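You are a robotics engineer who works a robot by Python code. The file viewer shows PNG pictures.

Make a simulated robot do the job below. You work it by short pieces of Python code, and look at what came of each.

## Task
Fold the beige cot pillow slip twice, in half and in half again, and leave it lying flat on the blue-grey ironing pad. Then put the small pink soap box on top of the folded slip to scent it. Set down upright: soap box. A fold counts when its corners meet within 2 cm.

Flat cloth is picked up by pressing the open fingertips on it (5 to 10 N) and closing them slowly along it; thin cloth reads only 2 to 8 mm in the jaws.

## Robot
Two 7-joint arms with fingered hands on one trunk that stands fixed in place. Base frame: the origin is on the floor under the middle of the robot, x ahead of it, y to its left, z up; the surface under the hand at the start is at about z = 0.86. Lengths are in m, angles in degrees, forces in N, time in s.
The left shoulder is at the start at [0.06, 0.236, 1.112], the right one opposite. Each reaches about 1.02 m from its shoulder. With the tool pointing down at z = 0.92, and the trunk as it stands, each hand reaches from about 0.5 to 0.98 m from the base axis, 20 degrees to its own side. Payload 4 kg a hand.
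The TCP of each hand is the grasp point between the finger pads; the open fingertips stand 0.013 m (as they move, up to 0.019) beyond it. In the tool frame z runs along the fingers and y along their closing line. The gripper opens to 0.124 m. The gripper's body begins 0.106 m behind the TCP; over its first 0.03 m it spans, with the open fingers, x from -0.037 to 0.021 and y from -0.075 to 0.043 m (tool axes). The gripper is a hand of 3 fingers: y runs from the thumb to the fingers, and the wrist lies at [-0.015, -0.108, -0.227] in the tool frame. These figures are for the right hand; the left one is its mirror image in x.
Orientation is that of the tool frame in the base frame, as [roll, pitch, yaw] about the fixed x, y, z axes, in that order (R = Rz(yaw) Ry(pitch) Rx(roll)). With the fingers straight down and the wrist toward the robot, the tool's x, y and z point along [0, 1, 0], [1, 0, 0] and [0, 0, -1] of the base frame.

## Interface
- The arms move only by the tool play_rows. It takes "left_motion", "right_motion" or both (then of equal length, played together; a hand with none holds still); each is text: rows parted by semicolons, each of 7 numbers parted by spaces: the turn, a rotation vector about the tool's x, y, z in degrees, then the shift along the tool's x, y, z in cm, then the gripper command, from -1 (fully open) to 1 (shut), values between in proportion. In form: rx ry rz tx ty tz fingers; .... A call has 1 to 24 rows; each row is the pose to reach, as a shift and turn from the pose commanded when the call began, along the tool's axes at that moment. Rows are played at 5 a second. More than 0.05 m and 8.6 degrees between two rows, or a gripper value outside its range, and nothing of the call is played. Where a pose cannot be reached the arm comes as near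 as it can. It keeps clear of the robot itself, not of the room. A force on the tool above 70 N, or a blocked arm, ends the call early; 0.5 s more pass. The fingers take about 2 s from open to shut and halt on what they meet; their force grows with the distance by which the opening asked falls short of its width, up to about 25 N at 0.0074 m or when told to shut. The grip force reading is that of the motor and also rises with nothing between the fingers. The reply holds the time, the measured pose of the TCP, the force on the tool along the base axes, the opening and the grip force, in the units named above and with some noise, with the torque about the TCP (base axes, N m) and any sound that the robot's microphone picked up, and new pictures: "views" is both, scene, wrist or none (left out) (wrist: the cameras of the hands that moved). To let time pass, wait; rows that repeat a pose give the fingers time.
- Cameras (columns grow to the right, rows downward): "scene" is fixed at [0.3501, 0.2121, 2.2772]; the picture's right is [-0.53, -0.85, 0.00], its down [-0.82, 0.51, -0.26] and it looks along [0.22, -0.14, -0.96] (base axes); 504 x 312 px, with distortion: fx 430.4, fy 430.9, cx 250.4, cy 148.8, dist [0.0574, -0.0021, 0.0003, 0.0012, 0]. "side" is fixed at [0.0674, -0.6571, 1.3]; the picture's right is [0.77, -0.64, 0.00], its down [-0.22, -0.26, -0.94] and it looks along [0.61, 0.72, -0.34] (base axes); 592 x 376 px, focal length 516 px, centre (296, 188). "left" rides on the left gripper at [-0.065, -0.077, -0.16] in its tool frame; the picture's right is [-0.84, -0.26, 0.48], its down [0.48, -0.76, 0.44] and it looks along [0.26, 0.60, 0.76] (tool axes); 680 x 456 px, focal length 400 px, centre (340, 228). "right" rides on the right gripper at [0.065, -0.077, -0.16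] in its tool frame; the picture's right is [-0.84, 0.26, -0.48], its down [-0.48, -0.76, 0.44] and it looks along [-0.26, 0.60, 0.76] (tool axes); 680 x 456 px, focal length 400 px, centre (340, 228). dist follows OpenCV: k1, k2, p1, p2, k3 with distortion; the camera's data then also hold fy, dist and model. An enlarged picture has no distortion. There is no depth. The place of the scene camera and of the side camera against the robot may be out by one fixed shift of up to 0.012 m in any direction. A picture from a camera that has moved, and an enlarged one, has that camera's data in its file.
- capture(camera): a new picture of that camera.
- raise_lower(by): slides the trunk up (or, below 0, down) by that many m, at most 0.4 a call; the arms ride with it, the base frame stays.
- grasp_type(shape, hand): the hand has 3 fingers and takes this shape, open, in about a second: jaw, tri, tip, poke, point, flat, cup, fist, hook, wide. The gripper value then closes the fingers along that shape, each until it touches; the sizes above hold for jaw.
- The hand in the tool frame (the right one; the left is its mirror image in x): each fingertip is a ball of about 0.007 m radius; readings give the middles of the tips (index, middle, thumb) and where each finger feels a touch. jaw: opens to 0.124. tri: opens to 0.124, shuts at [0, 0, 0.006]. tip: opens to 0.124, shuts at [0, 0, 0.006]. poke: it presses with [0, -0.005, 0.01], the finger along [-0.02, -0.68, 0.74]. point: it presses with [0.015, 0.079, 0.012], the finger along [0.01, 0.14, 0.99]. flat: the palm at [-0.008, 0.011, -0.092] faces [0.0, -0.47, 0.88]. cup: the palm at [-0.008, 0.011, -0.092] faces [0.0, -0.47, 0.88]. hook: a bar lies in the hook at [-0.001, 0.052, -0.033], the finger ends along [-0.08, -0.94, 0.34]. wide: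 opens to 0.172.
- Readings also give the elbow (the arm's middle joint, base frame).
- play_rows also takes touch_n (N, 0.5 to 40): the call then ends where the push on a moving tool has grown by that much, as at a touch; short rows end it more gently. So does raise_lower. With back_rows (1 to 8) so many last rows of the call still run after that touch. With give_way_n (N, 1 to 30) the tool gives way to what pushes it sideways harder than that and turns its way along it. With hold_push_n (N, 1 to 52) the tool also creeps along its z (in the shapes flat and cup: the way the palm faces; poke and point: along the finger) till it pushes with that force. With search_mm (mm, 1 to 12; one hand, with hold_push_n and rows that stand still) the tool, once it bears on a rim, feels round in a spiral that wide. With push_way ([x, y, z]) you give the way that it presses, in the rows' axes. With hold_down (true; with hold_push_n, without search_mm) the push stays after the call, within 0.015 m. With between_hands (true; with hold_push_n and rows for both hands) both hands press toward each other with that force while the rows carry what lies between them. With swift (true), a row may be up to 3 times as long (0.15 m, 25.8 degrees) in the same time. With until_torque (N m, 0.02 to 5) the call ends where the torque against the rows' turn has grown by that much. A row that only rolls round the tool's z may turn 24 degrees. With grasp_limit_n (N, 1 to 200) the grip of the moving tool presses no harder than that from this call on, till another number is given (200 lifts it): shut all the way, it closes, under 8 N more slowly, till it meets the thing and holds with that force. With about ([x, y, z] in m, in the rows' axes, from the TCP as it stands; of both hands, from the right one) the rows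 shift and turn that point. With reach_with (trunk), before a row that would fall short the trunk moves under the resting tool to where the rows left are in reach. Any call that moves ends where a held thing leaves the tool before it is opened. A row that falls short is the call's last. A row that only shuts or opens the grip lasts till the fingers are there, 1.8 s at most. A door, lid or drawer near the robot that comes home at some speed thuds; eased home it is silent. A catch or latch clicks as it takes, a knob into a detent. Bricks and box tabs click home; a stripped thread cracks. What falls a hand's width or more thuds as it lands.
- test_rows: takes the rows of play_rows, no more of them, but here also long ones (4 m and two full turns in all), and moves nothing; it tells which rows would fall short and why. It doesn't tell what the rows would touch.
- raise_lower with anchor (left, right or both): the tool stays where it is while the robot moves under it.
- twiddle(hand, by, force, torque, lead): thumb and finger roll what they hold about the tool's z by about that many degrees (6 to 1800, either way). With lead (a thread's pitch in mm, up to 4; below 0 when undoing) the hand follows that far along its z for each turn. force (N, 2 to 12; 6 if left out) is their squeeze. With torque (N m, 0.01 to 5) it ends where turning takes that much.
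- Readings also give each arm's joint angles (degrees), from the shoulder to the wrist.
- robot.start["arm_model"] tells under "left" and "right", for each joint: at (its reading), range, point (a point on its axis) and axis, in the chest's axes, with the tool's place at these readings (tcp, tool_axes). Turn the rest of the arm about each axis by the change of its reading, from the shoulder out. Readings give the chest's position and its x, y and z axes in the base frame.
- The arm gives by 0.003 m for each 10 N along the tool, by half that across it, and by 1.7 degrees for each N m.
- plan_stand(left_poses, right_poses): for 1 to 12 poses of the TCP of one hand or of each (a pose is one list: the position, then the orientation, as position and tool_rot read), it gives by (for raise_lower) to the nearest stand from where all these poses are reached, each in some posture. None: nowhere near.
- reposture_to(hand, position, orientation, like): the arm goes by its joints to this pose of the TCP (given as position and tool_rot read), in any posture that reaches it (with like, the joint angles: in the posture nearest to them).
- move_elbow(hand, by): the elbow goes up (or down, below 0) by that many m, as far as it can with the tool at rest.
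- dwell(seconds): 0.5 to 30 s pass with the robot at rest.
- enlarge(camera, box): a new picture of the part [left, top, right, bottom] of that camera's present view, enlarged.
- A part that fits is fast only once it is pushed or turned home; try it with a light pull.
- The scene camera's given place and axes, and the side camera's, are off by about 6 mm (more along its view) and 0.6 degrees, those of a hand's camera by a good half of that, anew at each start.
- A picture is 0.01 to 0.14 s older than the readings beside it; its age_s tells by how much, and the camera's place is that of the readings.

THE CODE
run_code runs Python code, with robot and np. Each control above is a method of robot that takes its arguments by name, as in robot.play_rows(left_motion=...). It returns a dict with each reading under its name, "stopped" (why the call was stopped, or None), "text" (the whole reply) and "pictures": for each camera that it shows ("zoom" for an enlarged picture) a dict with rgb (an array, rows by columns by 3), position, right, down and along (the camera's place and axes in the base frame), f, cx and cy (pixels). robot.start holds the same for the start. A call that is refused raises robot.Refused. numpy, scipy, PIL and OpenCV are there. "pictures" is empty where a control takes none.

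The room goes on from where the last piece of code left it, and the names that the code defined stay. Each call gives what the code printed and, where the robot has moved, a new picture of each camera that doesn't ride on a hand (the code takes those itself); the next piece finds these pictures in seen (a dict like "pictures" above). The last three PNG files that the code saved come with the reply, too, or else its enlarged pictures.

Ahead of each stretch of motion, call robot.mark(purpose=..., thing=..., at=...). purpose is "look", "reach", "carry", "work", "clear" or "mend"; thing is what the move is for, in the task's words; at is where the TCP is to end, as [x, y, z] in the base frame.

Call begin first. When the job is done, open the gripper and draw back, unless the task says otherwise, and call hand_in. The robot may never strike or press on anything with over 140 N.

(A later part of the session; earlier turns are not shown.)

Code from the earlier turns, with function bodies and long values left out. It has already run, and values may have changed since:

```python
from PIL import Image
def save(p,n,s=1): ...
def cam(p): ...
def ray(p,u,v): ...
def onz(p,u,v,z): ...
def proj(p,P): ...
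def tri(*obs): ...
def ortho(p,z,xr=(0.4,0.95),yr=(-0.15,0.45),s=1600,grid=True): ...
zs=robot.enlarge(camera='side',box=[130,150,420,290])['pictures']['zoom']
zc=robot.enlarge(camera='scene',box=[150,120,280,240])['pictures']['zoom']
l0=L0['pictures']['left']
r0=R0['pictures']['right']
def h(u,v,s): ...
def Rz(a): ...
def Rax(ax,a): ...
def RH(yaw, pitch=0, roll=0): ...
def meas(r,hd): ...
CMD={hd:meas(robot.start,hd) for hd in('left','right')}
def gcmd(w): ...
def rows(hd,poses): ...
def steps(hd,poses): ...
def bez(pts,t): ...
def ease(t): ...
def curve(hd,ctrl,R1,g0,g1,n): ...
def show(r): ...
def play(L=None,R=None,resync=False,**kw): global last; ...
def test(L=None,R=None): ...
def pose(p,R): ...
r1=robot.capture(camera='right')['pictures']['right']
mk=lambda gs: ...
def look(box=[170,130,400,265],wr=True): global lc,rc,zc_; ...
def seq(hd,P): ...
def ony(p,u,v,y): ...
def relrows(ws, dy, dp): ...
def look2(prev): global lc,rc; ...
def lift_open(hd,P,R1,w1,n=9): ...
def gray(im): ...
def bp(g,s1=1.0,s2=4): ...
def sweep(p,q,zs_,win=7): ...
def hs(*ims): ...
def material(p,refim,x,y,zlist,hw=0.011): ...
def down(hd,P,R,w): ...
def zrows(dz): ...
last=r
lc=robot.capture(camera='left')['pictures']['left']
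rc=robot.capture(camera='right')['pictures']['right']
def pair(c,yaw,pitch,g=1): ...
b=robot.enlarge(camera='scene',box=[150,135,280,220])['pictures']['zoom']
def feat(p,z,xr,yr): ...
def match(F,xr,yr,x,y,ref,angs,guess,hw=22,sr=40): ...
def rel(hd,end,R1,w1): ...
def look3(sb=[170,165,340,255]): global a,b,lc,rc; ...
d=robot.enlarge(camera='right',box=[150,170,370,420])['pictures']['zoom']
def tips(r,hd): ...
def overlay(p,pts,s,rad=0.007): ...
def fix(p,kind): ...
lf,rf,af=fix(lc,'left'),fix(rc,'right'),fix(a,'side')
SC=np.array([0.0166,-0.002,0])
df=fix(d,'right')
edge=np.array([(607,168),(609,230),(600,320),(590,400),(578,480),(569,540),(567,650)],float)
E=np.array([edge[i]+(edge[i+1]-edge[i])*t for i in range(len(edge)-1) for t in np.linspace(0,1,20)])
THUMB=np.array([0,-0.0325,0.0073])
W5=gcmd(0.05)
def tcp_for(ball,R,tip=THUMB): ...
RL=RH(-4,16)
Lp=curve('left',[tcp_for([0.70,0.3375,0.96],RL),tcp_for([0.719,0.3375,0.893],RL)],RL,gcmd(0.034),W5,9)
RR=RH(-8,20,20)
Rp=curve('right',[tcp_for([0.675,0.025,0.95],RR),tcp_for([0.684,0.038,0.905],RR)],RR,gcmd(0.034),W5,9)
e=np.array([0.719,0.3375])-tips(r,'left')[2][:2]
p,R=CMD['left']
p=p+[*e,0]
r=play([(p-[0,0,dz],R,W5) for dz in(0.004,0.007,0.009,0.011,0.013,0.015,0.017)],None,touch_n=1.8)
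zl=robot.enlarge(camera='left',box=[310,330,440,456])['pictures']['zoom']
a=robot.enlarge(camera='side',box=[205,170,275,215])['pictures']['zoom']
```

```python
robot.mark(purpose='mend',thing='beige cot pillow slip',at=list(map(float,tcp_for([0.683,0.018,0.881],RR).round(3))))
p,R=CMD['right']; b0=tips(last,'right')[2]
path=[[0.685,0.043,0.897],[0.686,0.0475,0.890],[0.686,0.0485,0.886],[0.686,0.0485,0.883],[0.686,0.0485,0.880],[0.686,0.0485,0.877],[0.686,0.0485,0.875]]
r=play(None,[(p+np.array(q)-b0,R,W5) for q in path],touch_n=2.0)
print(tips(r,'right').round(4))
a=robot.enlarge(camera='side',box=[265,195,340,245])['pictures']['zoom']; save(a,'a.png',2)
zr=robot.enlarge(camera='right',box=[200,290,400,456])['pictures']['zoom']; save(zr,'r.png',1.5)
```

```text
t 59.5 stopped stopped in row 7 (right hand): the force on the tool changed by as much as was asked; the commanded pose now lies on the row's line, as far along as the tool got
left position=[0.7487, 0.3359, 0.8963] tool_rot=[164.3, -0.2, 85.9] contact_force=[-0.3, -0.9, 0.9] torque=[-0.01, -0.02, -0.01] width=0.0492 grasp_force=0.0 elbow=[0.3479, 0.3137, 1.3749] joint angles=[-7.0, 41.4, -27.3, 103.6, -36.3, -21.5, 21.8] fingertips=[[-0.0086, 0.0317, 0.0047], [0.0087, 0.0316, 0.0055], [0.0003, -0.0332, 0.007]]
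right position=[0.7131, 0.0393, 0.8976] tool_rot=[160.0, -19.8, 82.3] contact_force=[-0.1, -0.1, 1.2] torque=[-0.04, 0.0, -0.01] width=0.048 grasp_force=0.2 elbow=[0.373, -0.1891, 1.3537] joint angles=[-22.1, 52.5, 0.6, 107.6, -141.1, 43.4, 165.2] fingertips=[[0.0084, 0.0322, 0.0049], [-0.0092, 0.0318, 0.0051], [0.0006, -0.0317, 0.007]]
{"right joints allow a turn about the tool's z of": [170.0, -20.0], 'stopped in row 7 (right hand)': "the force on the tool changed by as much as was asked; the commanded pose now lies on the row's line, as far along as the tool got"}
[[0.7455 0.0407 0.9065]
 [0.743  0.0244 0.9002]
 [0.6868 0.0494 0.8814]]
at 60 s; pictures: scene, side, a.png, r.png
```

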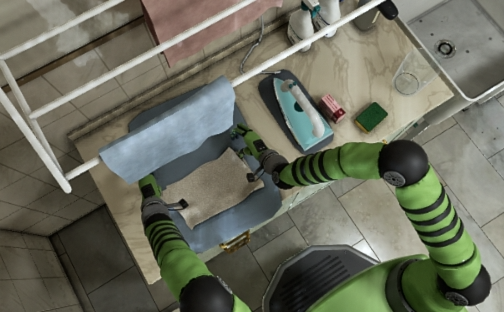

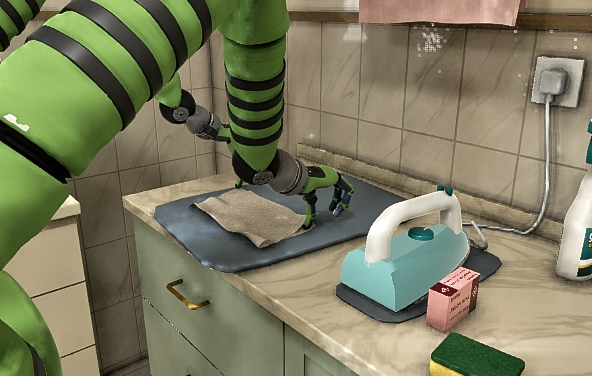

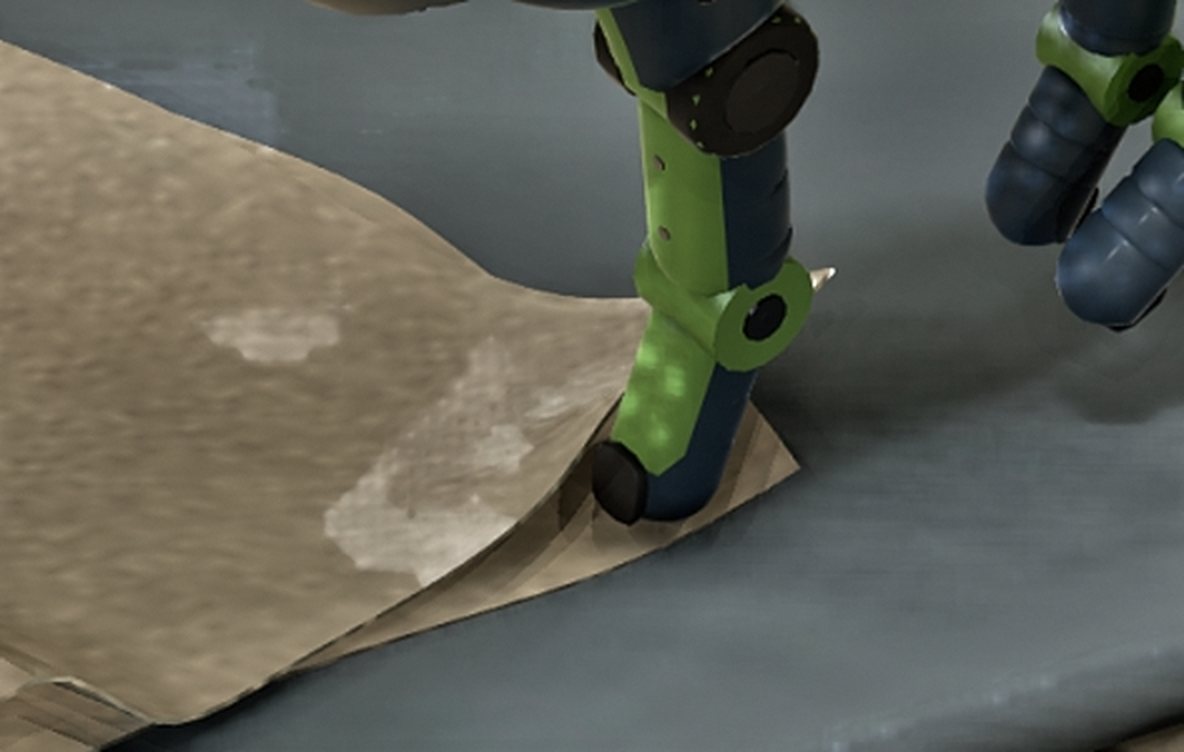

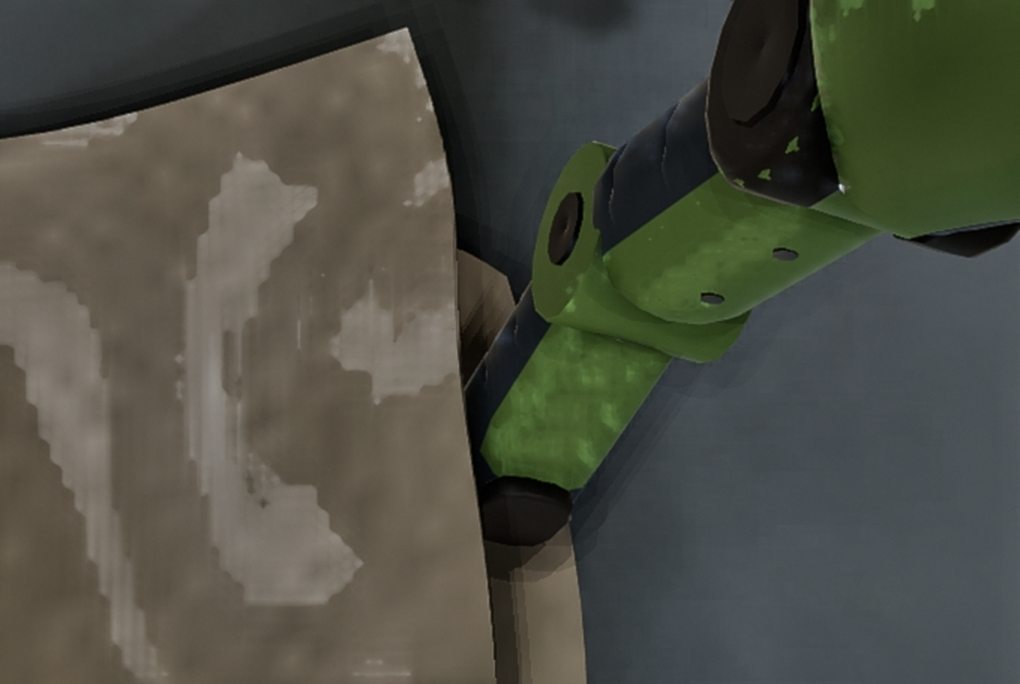

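```python
print(onz(fix(a,'side'),*h(801,467,2),0.872))
def drag(hd,dxy,n,w,F=2.2,pre=2):
    global last
    R=meas(last,hd)[1]; out=[]
    for i in range(-pre+1,n+1):
        t=R.T@np.array([dxy[0],dxy[1],0.])*(ease(i/n) if i>0 else 0)*100
        out.append('0 0 0 %.3f %.3f %.3f %.4f'%(*t,gcmd(w)))
    pw=[float(x) for x in R.T@np.array([0,0,-1.])]
    r=robot.play_rows(**{hd+'_motion':'; '.join(out)},hold_push_n=F,push_way=pw); last=r; CMD[hd]=meas(r,hd); show(r); print(tips(r,hd).round(4)); return r
r=drag('right',[0.001,-0.023],7,0.05)
def look4(sb=[170,165,340,255]):
    global a,b,lc,rc
    b=fix(robot.enlarge(camera='scene',box=[150,130,280,220])['pictures']['zoom'],'scene')
    Image.fromarray(ortho(b,0.875,(0.53,0.80),(-0.02,0.38),2400)).save('o1.png')
    a=fix(robot.enlarge(camera='side',box=sb)['pictures']['zoom'],'side'); save(a,'a.png',2)
    lc=fix(robot.capture(camera='left')['pictures']['left'],'left'); rc=fix(robot.capture(camera='right')['pictures']['right'],'right')
    Image.fromarray(hs(lc['rgb'],rc['rgb'])).save('w.png')
look4()
```

```text
[0.71262632 0.04926456 0.872     ]
t 61.7 stopped None
left position=[0.749, 0.3356, 0.8965] tool_rot=[164.2, -0.2, 85.8] contact_force=[0.0, 0.6, 0.9] torque=[-0.01, 0.05, 0.01] width=0.0503 grasp_force=0.0 elbow=[0.3479, 0.3137, 1.3749] joint angles=[-7.0, 41.4, -27.3, 103.5, -36.3, -21.6, 21.8] fingertips=[[-0.0086, 0.0317, 0.0047], [0.0087, 0.0316, 0.0055], [0.0002, -0.0334, 0.0072]]
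right position=[0.7155, 0.0152, 0.8963] tool_rot=[159.9, -19.9, 82.2] contact_force=[0.3, 0.9, 2.3] torque=[0.02, 0.08, -0.05] width=0.048 grasp_force=0.1 elbow=[0.3752, -0.2023, 1.3573] joint angles=[-19.5, 51.1, 0.9, 109.3, -144.1, 43.3, 166.3] fingertips=[[0.0084, 0.0322, 0.0049], [-0.0092, 0.0318, 0.0051], [0.0006, -0.0317, 0.007]]
{"right joints allow a turn about the tool's z of": [180.0, -20.0]}
[[7.479e-01 1.650e-02 9.052e-01]
 [7.454e-01 3.000e-04 8.989e-01]
 [6.893e-01 2.540e-02 8.801e-01]]
at 62 s; pictures: scene, side, o1.png, a.png, w.png
```

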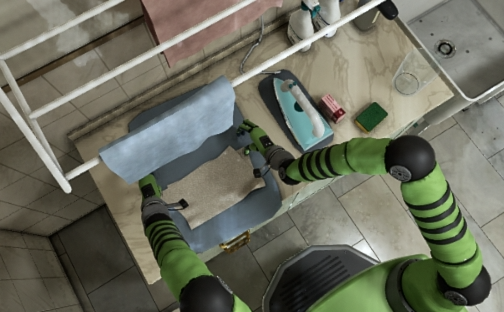

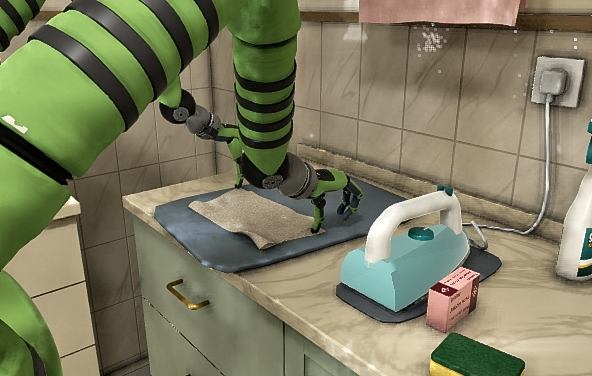

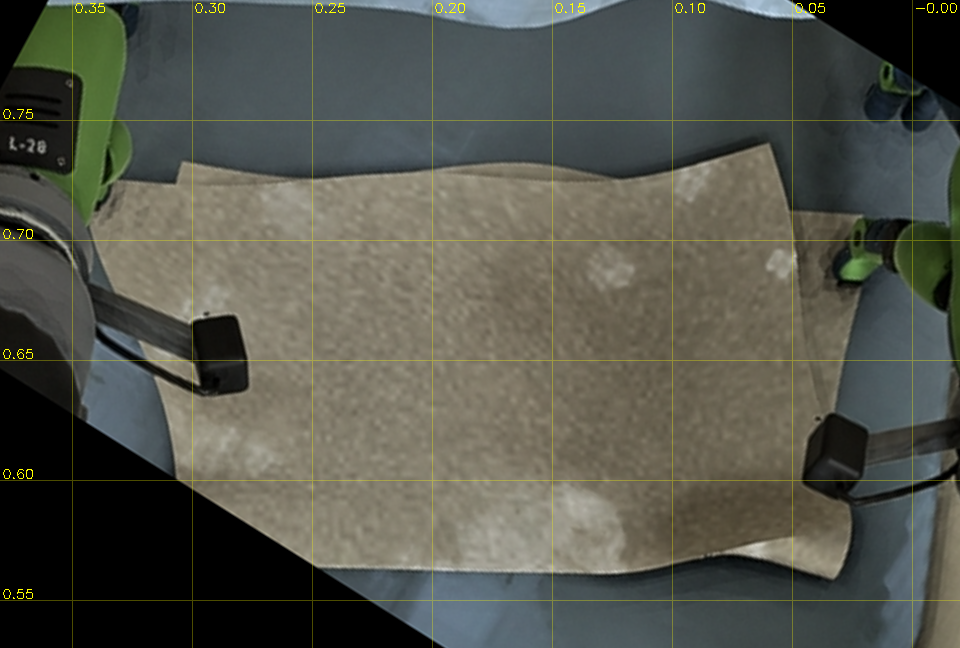

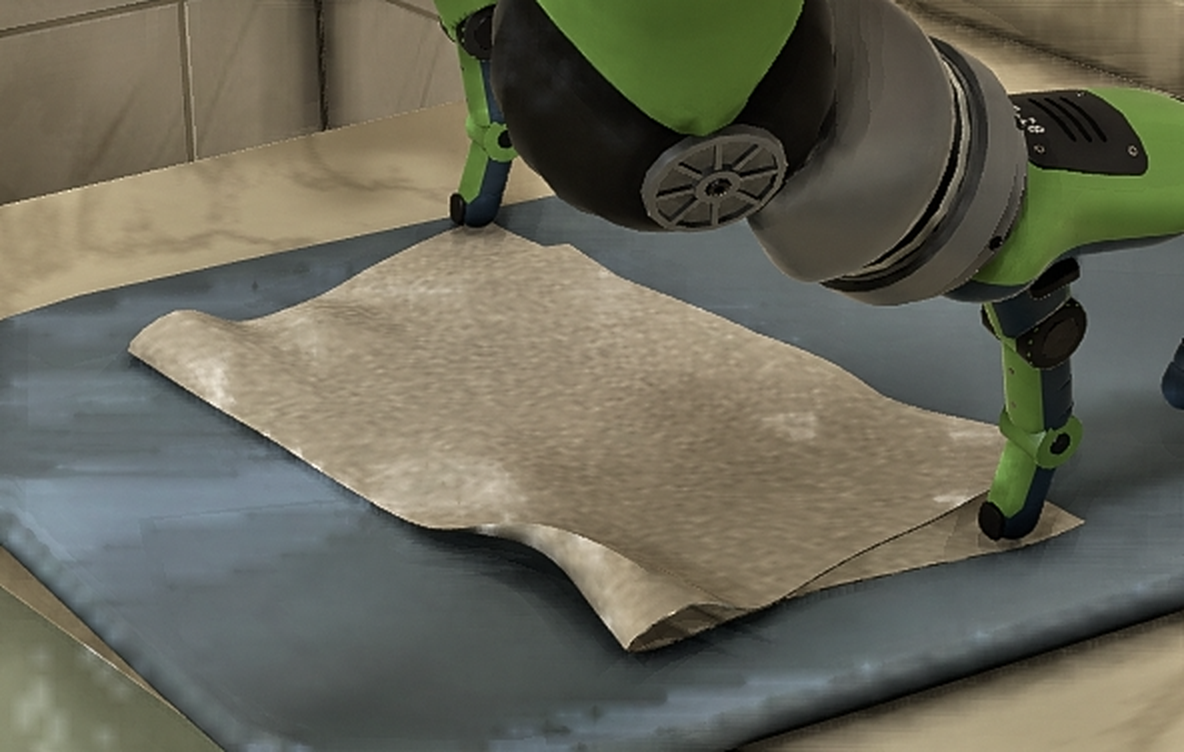

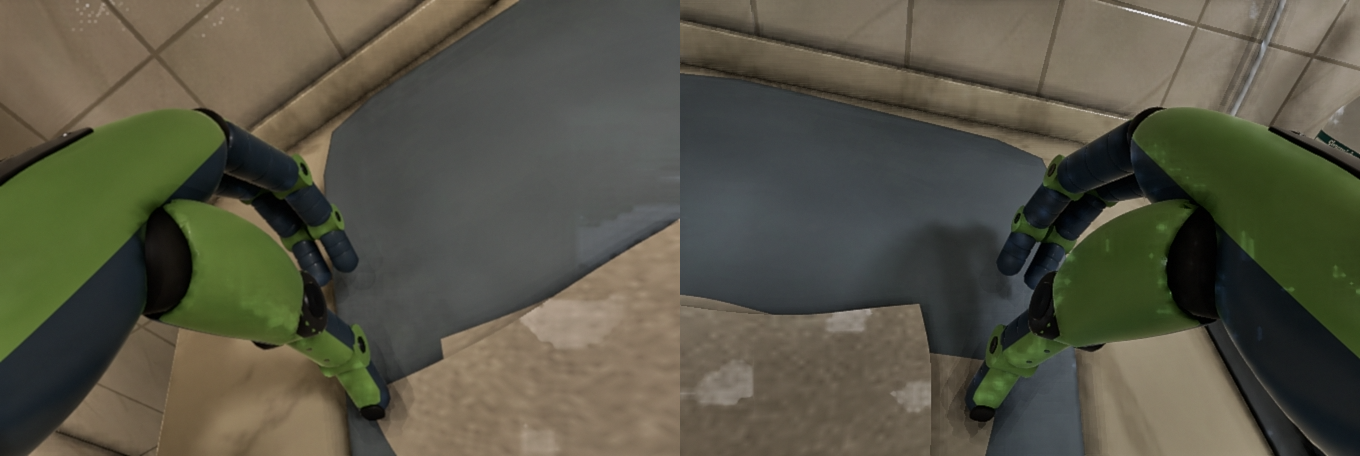

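```python
robot.mark(purpose='mend',thing='beige cot pillow slip',at=[0.76,0.32,0.896])
r=drag('left',[0.010,-0.016],7,0.05)
look4()
```

```text
t 64.2 stopped None
left position=[0.7599, 0.3207, 0.8945] tool_rot=[164.6, -0.4, 85.9] contact_force=[-0.6, 1.7, 4.2] torque=[0.05, 0.09, -0.07] width=0.0497 grasp_force=0.0 elbow=[0.3563, 0.3052, 1.3714] joint angles=[-8.6, 42.9, -27.5, 102.1, -34.3, -20.5, 21.5] fingertips=[[-0.0086, 0.0317, 0.0047], [0.0087, 0.0316, 0.0055], [0.0005, -0.0332, 0.0068]]
right position=[0.7159, 0.0153, 0.897] tool_rot=[160.0, -19.9, 82.1] contact_force=[0.4, -0.5, 2.7] torque=[0.06, 0.05, -0.04] width=0.0495 grasp_force=0.0 elbow=[0.3746, -0.2077, 1.3545] joint angles=[-19.4, 51.1, 0.9, 109.2, -144.2, 43.3, 166.3] fingertips=[[0.0084, 0.0322, 0.0049], [-0.0092, 0.0318, 0.0051], [-0.0004, -0.0331, 0.0073]]
{"left joints allow a turn about the tool's z of": [20.0, -200.0]}
[[0.791  0.3098 0.8983]
 [0.7924 0.3271 0.8976]
 [0.7298 0.3235 0.8791]]
at 64 s; pictures: scene, side, o1.png, a.png, w.png
```

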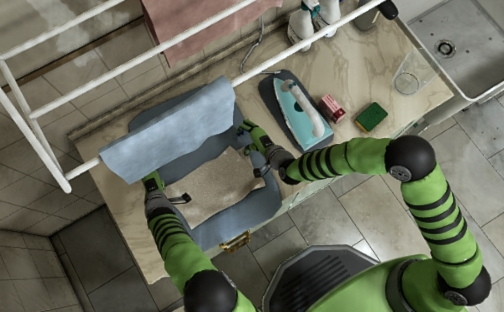

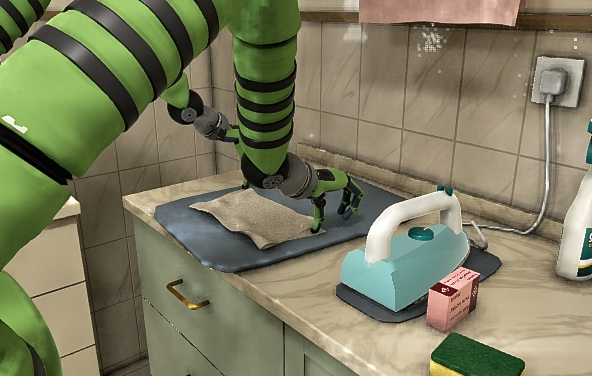

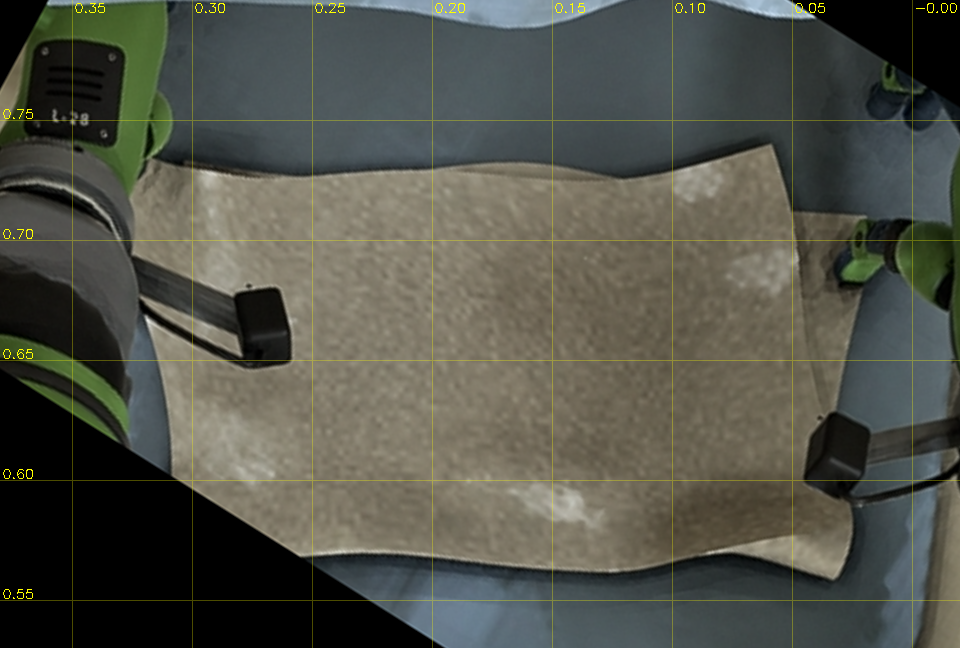

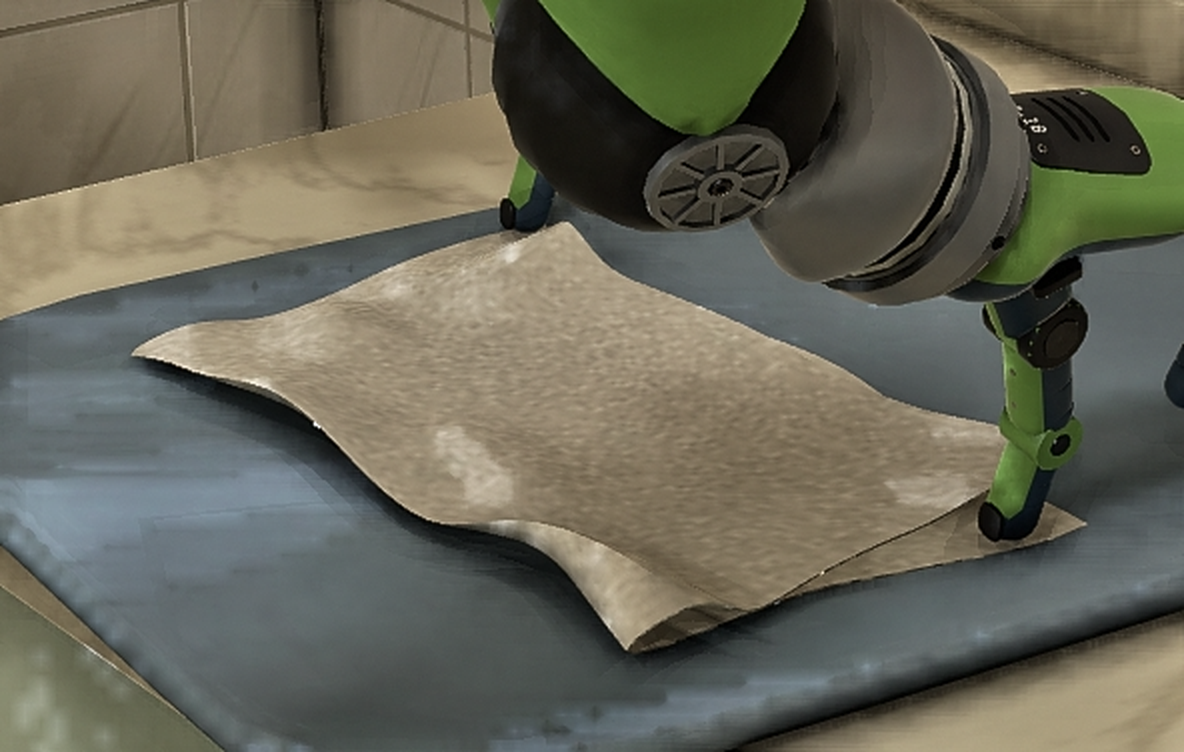

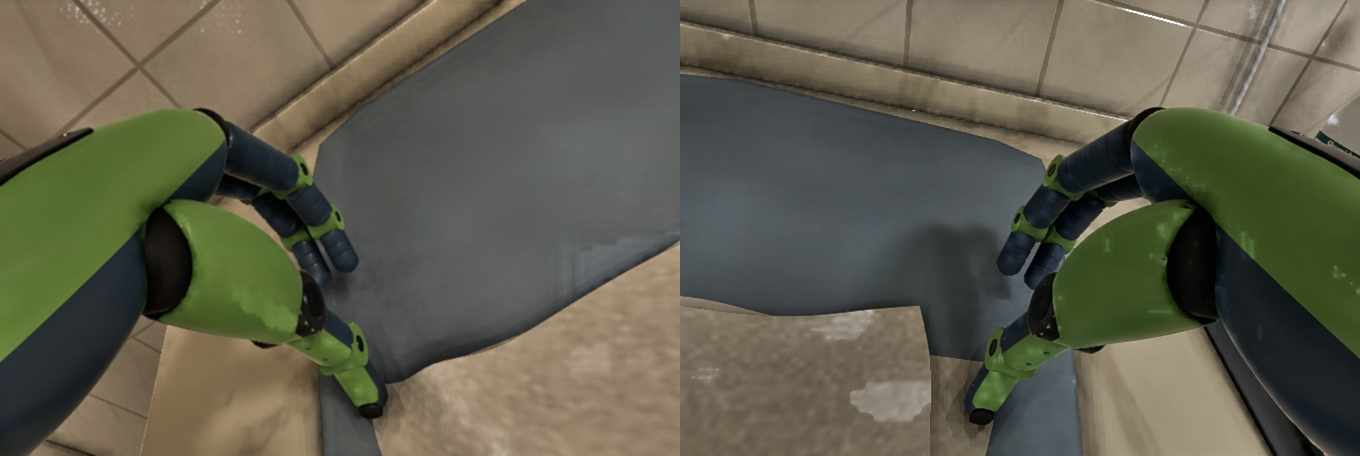

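```python
print('right cam',rc['position'].round(3))
P,R=meas(last,'right'); print('right wrist',(P+R@[-0.015,-0.108,-0.227]).round(3))
W2=0.024; TH2=np.array([0,-0.0198,0.008])
for yaw,pit,rol in[(-10,14,-22),(-25,14,-22),(-35,12,-25)]:
    R=RH(yaw,pit,rol)
    for ball in([0.628,0.078,0.884],[0.59,0.07,0.884]):
        P=tcp_for(ball,R,TH2)
        print(yaw,'cam',(P+R@[-0.065,-0.077,-0.16]).round(3),'wrist',(P+R@[0.015,-0.108,-0.227]).round(3),'index',(P+R@[-0.008,0.019,0.005]).round(3),'knuckle',(P+R@[-0.02,0.06,-0.05]).round(3))
RL=RH(-25,14,-22)
p0=CMD['left'][0]
Lp=curve('left',[p0+[0,0,0.07],tcp_for([0.63,0.13,0.97],RL,TH2),tcp_for([0.628,0.078,0.90],RL,TH2)],RL,W5,gcmd(W2),14)
test(Lp+[(tcp_for([0.628,0.078,0.884],RL,TH2),RL,gcmd(W2)),(tcp_for([0.59,0.07,0.884],RL,TH2),RL,gcmd(W2))])
```

```text
right cam [0.592 0.05  1.036]
right wrist [ 0.528 -0.034  1.058]
-10 cam [0.533 0.09  1.047] wrist [0.504 0.193 1.07 ] index [0.664 0.069 0.898] knuckle [0.692 0.077 0.962]
-10 cam [0.495 0.082 1.047] wrist [0.466 0.185 1.07 ] index [0.626 0.061 0.898] knuckle [0.654 0.069 0.962]
-25 cam [0.539 0.115 1.047] wrist [0.538 0.221 1.07 ] index [0.66  0.06  0.898] knuckle [0.69  0.06  0.962]
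-25 cam [0.501 0.107 1.047] wrist [0.5   0.213 1.07 ] index [0.622 0.052 0.898] knuckle [0.652 0.052 0.962]
-35 cam [0.557 0.135 1.05 ] wrist [0.576 0.24  1.069] index [0.657 0.054 0.897] knuckle [0.689 0.051 0.959]
-35 cam [0.519 0.127 1.05 ] wrist [0.538 0.232 1.069] index [0.619 0.046 0.897] knuckle [0.651 0.043 0.959]
L steps [0.039 2.735]
every row is in reach
left fingertips at the last pose, as now bent (base frame): [[0.634, 0.047, 0.901], [0.64, 0.061, 0.894], [0.578, 0.074, 0.881]]
at 64 s; pictures: scene, side
```

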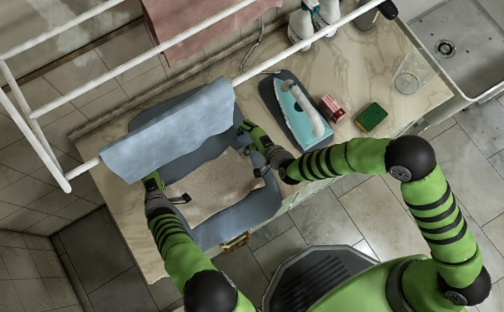

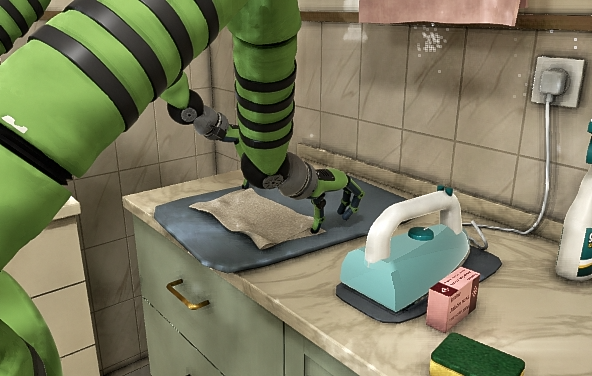

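```python
robot.mark(purpose='mend',thing='beige cot pillow slip',at=list(map(float,tcp_for([0.598,0.07,0.884],RL,TH2).round(3))))
r=play(Lp,None); print(tips(r,'left').round(4))
p,R=CMD['left']
r=play([(p-[0,0,dz],R,gcmd(W2)) for dz in(0.005,0.009,0.012,0.014,0.016,0.018,0.020,0.022)],None,touch_n=1.8)
print(tips(r,'left').round(4))
look4()
```

```text
t 67.7 stopped None
left position=[0.6446, 0.0719, 0.9115] tool_rot=[165.5, 21.8, 65.0] contact_force=[-0.2, 1.3, 0.7] torque=[-0.02, -0.03, -0.02] width=0.0251 grasp_force=0.0 elbow=[0.3349, 0.325, 1.3843] joint angles=[-1.5, 38.0, -0.5, 116.4, -50.8, -22.9, 34.4] fingertips=[[-0.0087, 0.0191, 0.0047], [0.0092, 0.0199, 0.0048], [0.0, -0.0199, 0.0084]]
right position=[0.7158, 0.0152, 0.897] tool_rot=[160.1, -20.0, 82.2] contact_force=[-0.4, -0.2, 3.4] torque=[0.06, 0.07, -0.03] width=0.0495 grasp_force=0.1 elbow=[0.3746, -0.2077, 1.3545] joint angles=[-19.4, 51.1, 0.9, 109.2, -144.2, 43.3, 166.3] fingertips=[[0.0084, 0.0322, 0.0049], [-0.0092, 0.0318, 0.0051], [-0.0004, -0.0331, 0.0073]]
{"left joints allow a turn about the tool's z of": [320.0, -230.0]}
[[0.659  0.0563 0.9149]
 [0.6668 0.0711 0.9084]
 [0.627  0.0747 0.8993]]
t 70.0 stopped stopped in row 8 (left hand): the force on the tool changed by as much as was asked; the commanded pose now lies on the row's line, as far along as the tool got
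left position=[0.6465, 0.0741, 0.8913] tool_rot=[165.6, 21.8, 65.1] contact_force=[0.0, 0.0, 1.4] torque=[-0.01, 0.02, 0.03] width=0.025 grasp_force=0.0 elbow=[0.3487, 0.326, 1.3724] joint angles=[-1.3, 40.4, -1.4, 115.8, -49.7, -24.7, 32.6] fingertips=[[-0.0087, 0.0191, 0.0047], [0.0092, 0.0199, 0.0048], [0.0, -0.0199, 0.0084]]
right position=[0.7154, 0.015, 0.8975] tool_rot=[160.1, -19.8, 82.2] contact_force=[-0.7, 0.0, 0.7] torque=[-0.01, 0.03, -0.04] width=0.0497 grasp_force=0.0 elbow=[0.3738, -0.2033, 1.3546] joint angles=[-19.4, 51.0, 0.9, 109.4, -144.1, 43.3, 166.2] fingertips=[[0.0084, 0.0322, 0.0049], [-0.0092, 0.0318, 0.0051], [-0.0004, -0.0342, 0.0072]]
{"left joints allow a turn about the tool's z of": [320.0, -230.0], 'stopped in row 8 (left hand)': "the force on the tool changed by as much as was asked; the commanded pose now lies on the row's line, as far along as the tool got"}
[[0.661  0.0586 0.8947]
 [0.6687 0.0733 0.8882]
 [0.6289 0.0769 0.8792]]
at 70 s; pictures: scene, side, o1.png, a.png, w.png
```

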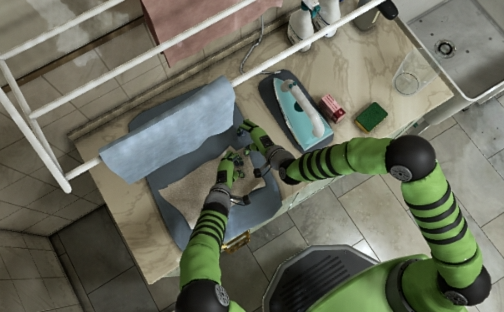

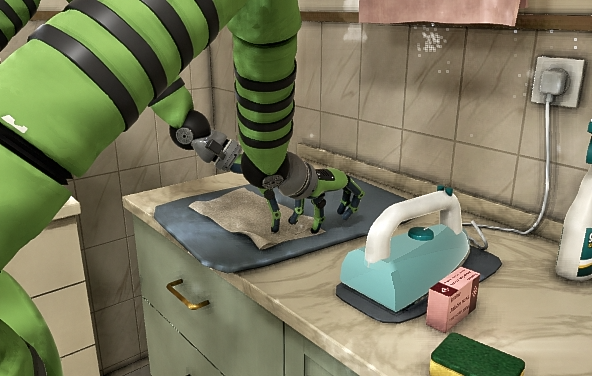

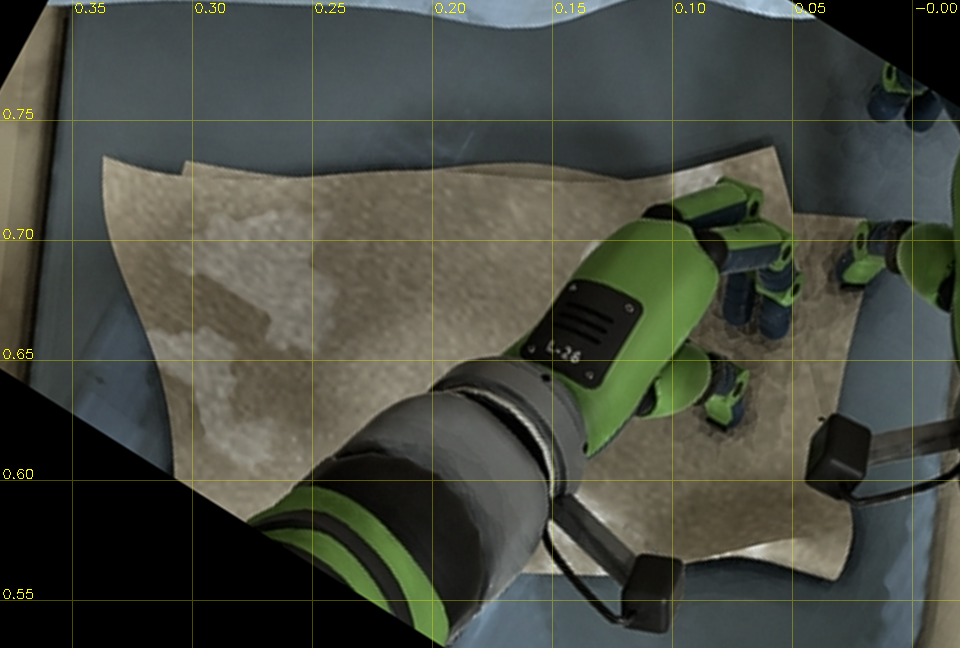

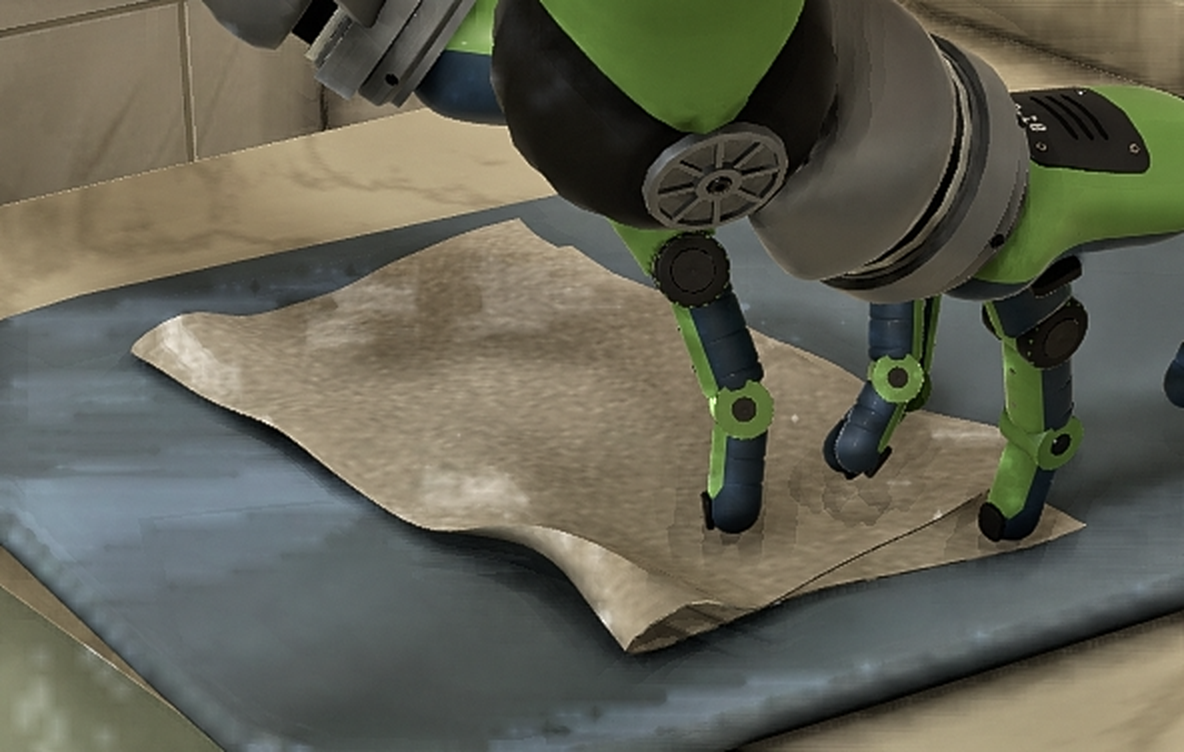

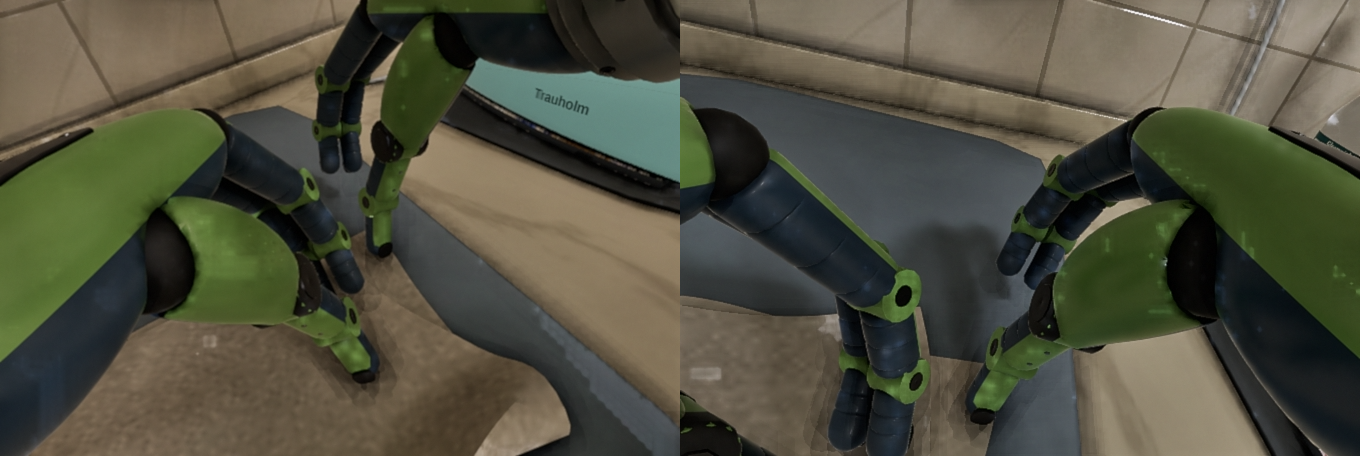

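```python
r=robot.play_rows(right_motion='; '.join(['0 0 0 0 0 0 %.4f'%W5]*3),hold_push_n=3,hold_down=True); last=r; CMD['right']=meas(r,'right')
r=drag('left',[-0.029,-0.009],10,W2,F=1.3,pre=1)
look4()
```

```text
t 74.0 stopped None
left position=[0.6163, 0.0647, 0.8931] tool_rot=[165.6, 21.8, 65.1] contact_force=[-0.2, -0.1, 0.7] torque=[0.03, 0.03, -0.03] width=0.0237 grasp_force=0.0 elbow=[0.3345, 0.3147, 1.386] joint angles=[-4.5, 38.9, -3.9, 121.2, -43.7, -28.0, 27.8] fingertips=[[-0.0087, 0.0191, 0.0047], [0.0092, 0.0199, 0.0048], [0.0003, -0.019, 0.0078]]
right position=[0.7176, 0.0157, 0.8959] tool_rot=[160.0, -20.0, 82.1] contact_force=[3.0, 0.2, 4.1] torque=[0.05, 0.04, -0.03] width=0.0495 grasp_force=0.1 elbow=[0.3797, -0.2059, 1.357] joint angles=[-19.3, 51.3, 1.0, 109.0, -144.2, 43.3, 166.2] fingertips=[[0.0084, 0.0322, 0.0049], [-0.0092, 0.0318, 0.0051], [-0.0005, -0.0335, 0.0076]]
{'right_still pressing with': 3, "left joints allow a turn about the tool's z of": [320.0, -230.0]}
[[0.6308 0.0492 0.8965]
 [0.6385 0.0639 0.89  ]
 [0.5996 0.0677 0.8816]]
at 74 s; pictures: scene, side, o1.png, a.png, w.png
```

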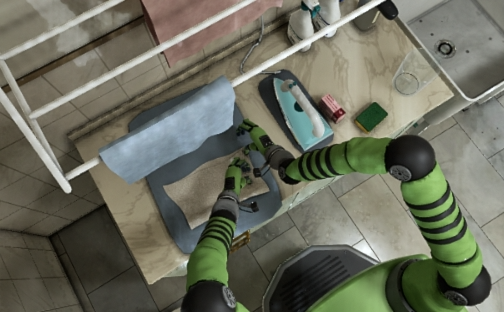

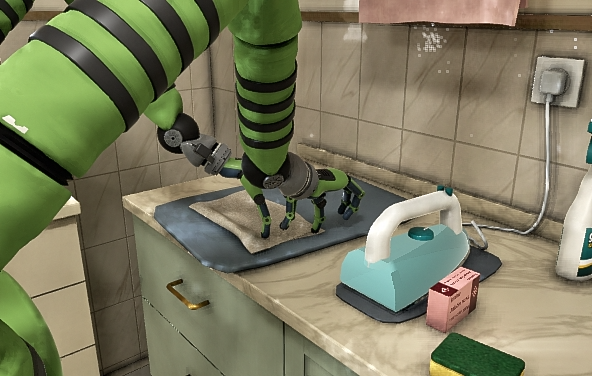

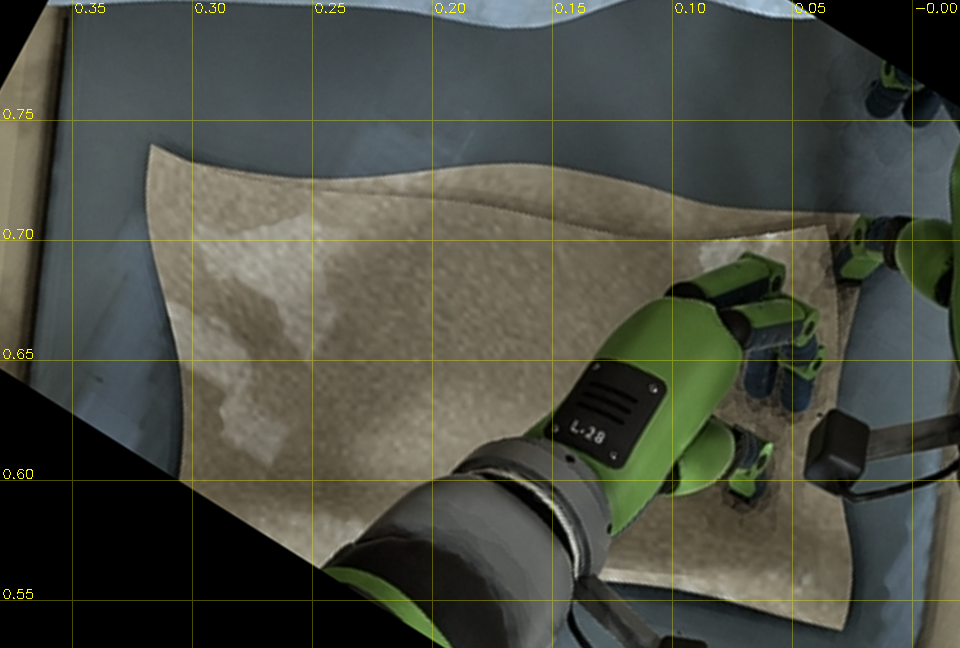

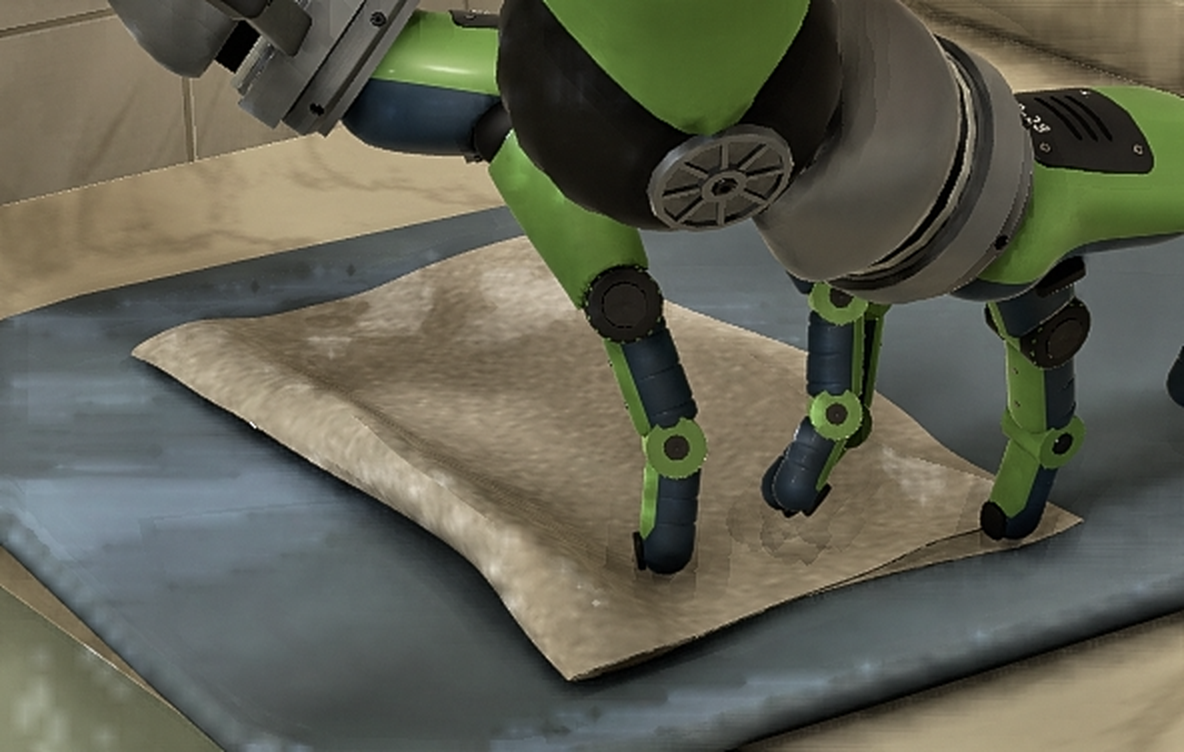

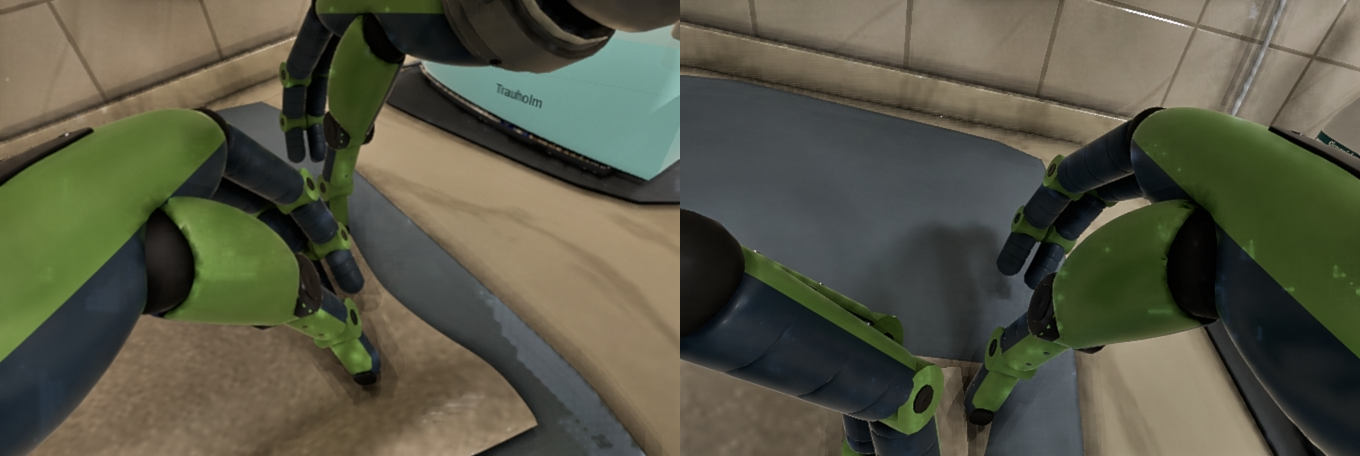

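```python
robot.mark(purpose='mend',thing='beige cot pillow slip',at=list(map(float,tcp_for([0.686,0.052,0.881],RR).round(3))))
for hd in('left','right'): CMD[hd]=meas(last,hd)
THR=np.array([-0.0003,-0.0332,0.0073])
pl=CMD['left'][0]; pr=CMD['right'][0]
Lp=curve('left',[pl+[0,0,0.045],tcp_for([0.723,0.15,0.935],RL,TH2),tcp_for([0.723,0.15,0.893],RL,TH2)],RL,gcmd(W2),gcmd(W2),10)
Rp=curve('right',[pr+[0,0,0.025],tcp_for([0.686,0.058,0.915],RR,THR),tcp_for([0.686,0.058,0.893],RR,THR)],RR,W5,W5,10)
test(Lp,Rp)
r=play(Lp,Rp); print(tips(r,'left').round(4),tips(r,'right').round(4))
look4()
```

```text
L steps [0.027 0.061]
R steps [0.007 0.012]
every row is in reach
left fingertips at the last pose, as now bent (base frame): [[0.755, 0.132, 0.906], [0.762, 0.146, 0.899], [0.724, 0.15, 0.891]]
right fingertips at the last pose, as now bent (base frame): [[0.744, 0.049, 0.918], [0.742, 0.034, 0.912], [0.685, 0.058, 0.893]]
t 76.4 stopped None
left position=[0.7412, 0.148, 0.9034] tool_rot=[165.9, 22.4, 64.9] contact_force=[-1.1, 0.4, -0.1] torque=[-0.02, 0.02, -0.03] width=0.0247 grasp_force=0.1 elbow=[0.3652, 0.3815, 1.3239] joint angles=[12.9, 45.5, 8.8, 95.7, -99.1, -17.8, 75.0] fingertips=[[-0.0087, 0.0191, 0.0047], [0.0092, 0.0199, 0.0048], [0.0003, -0.0195, 0.0082]]
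right position=[0.7121, 0.0478, 0.9097] tool_rot=[160.0, -19.8, 82.3] contact_force=[0.3, 0.2, -1.1] torque=[0.01, 0.0, -0.04] width=0.0491 grasp_force=0.0 elbow=[0.3798, -0.2081, 1.3468] joint angles=[-17.0, 52.1, 8.7, 107.4, -138.4, 46.7, 158.0] fingertips=[[0.0084, 0.0322, 0.0049], [-0.0092, 0.0318, 0.0051], [-0.0005, -0.0335, 0.0076]]
{"left joints allow a turn about the tool's z of": [140.0, -200.0], "right joints allow a turn about the tool's z of": [170.0, -30.0]}
[[0.7556 0.1324 0.9068]
 [0.7634 0.1471 0.9001]
 [0.7239 0.151  0.8915]] [[0.7445 0.0492 0.9186]
 [0.742  0.0329 0.9123]
 [0.6843 0.0574 0.892 ]]
at 76 s; pictures: scene, side, o1.png, a.png, w.png
```

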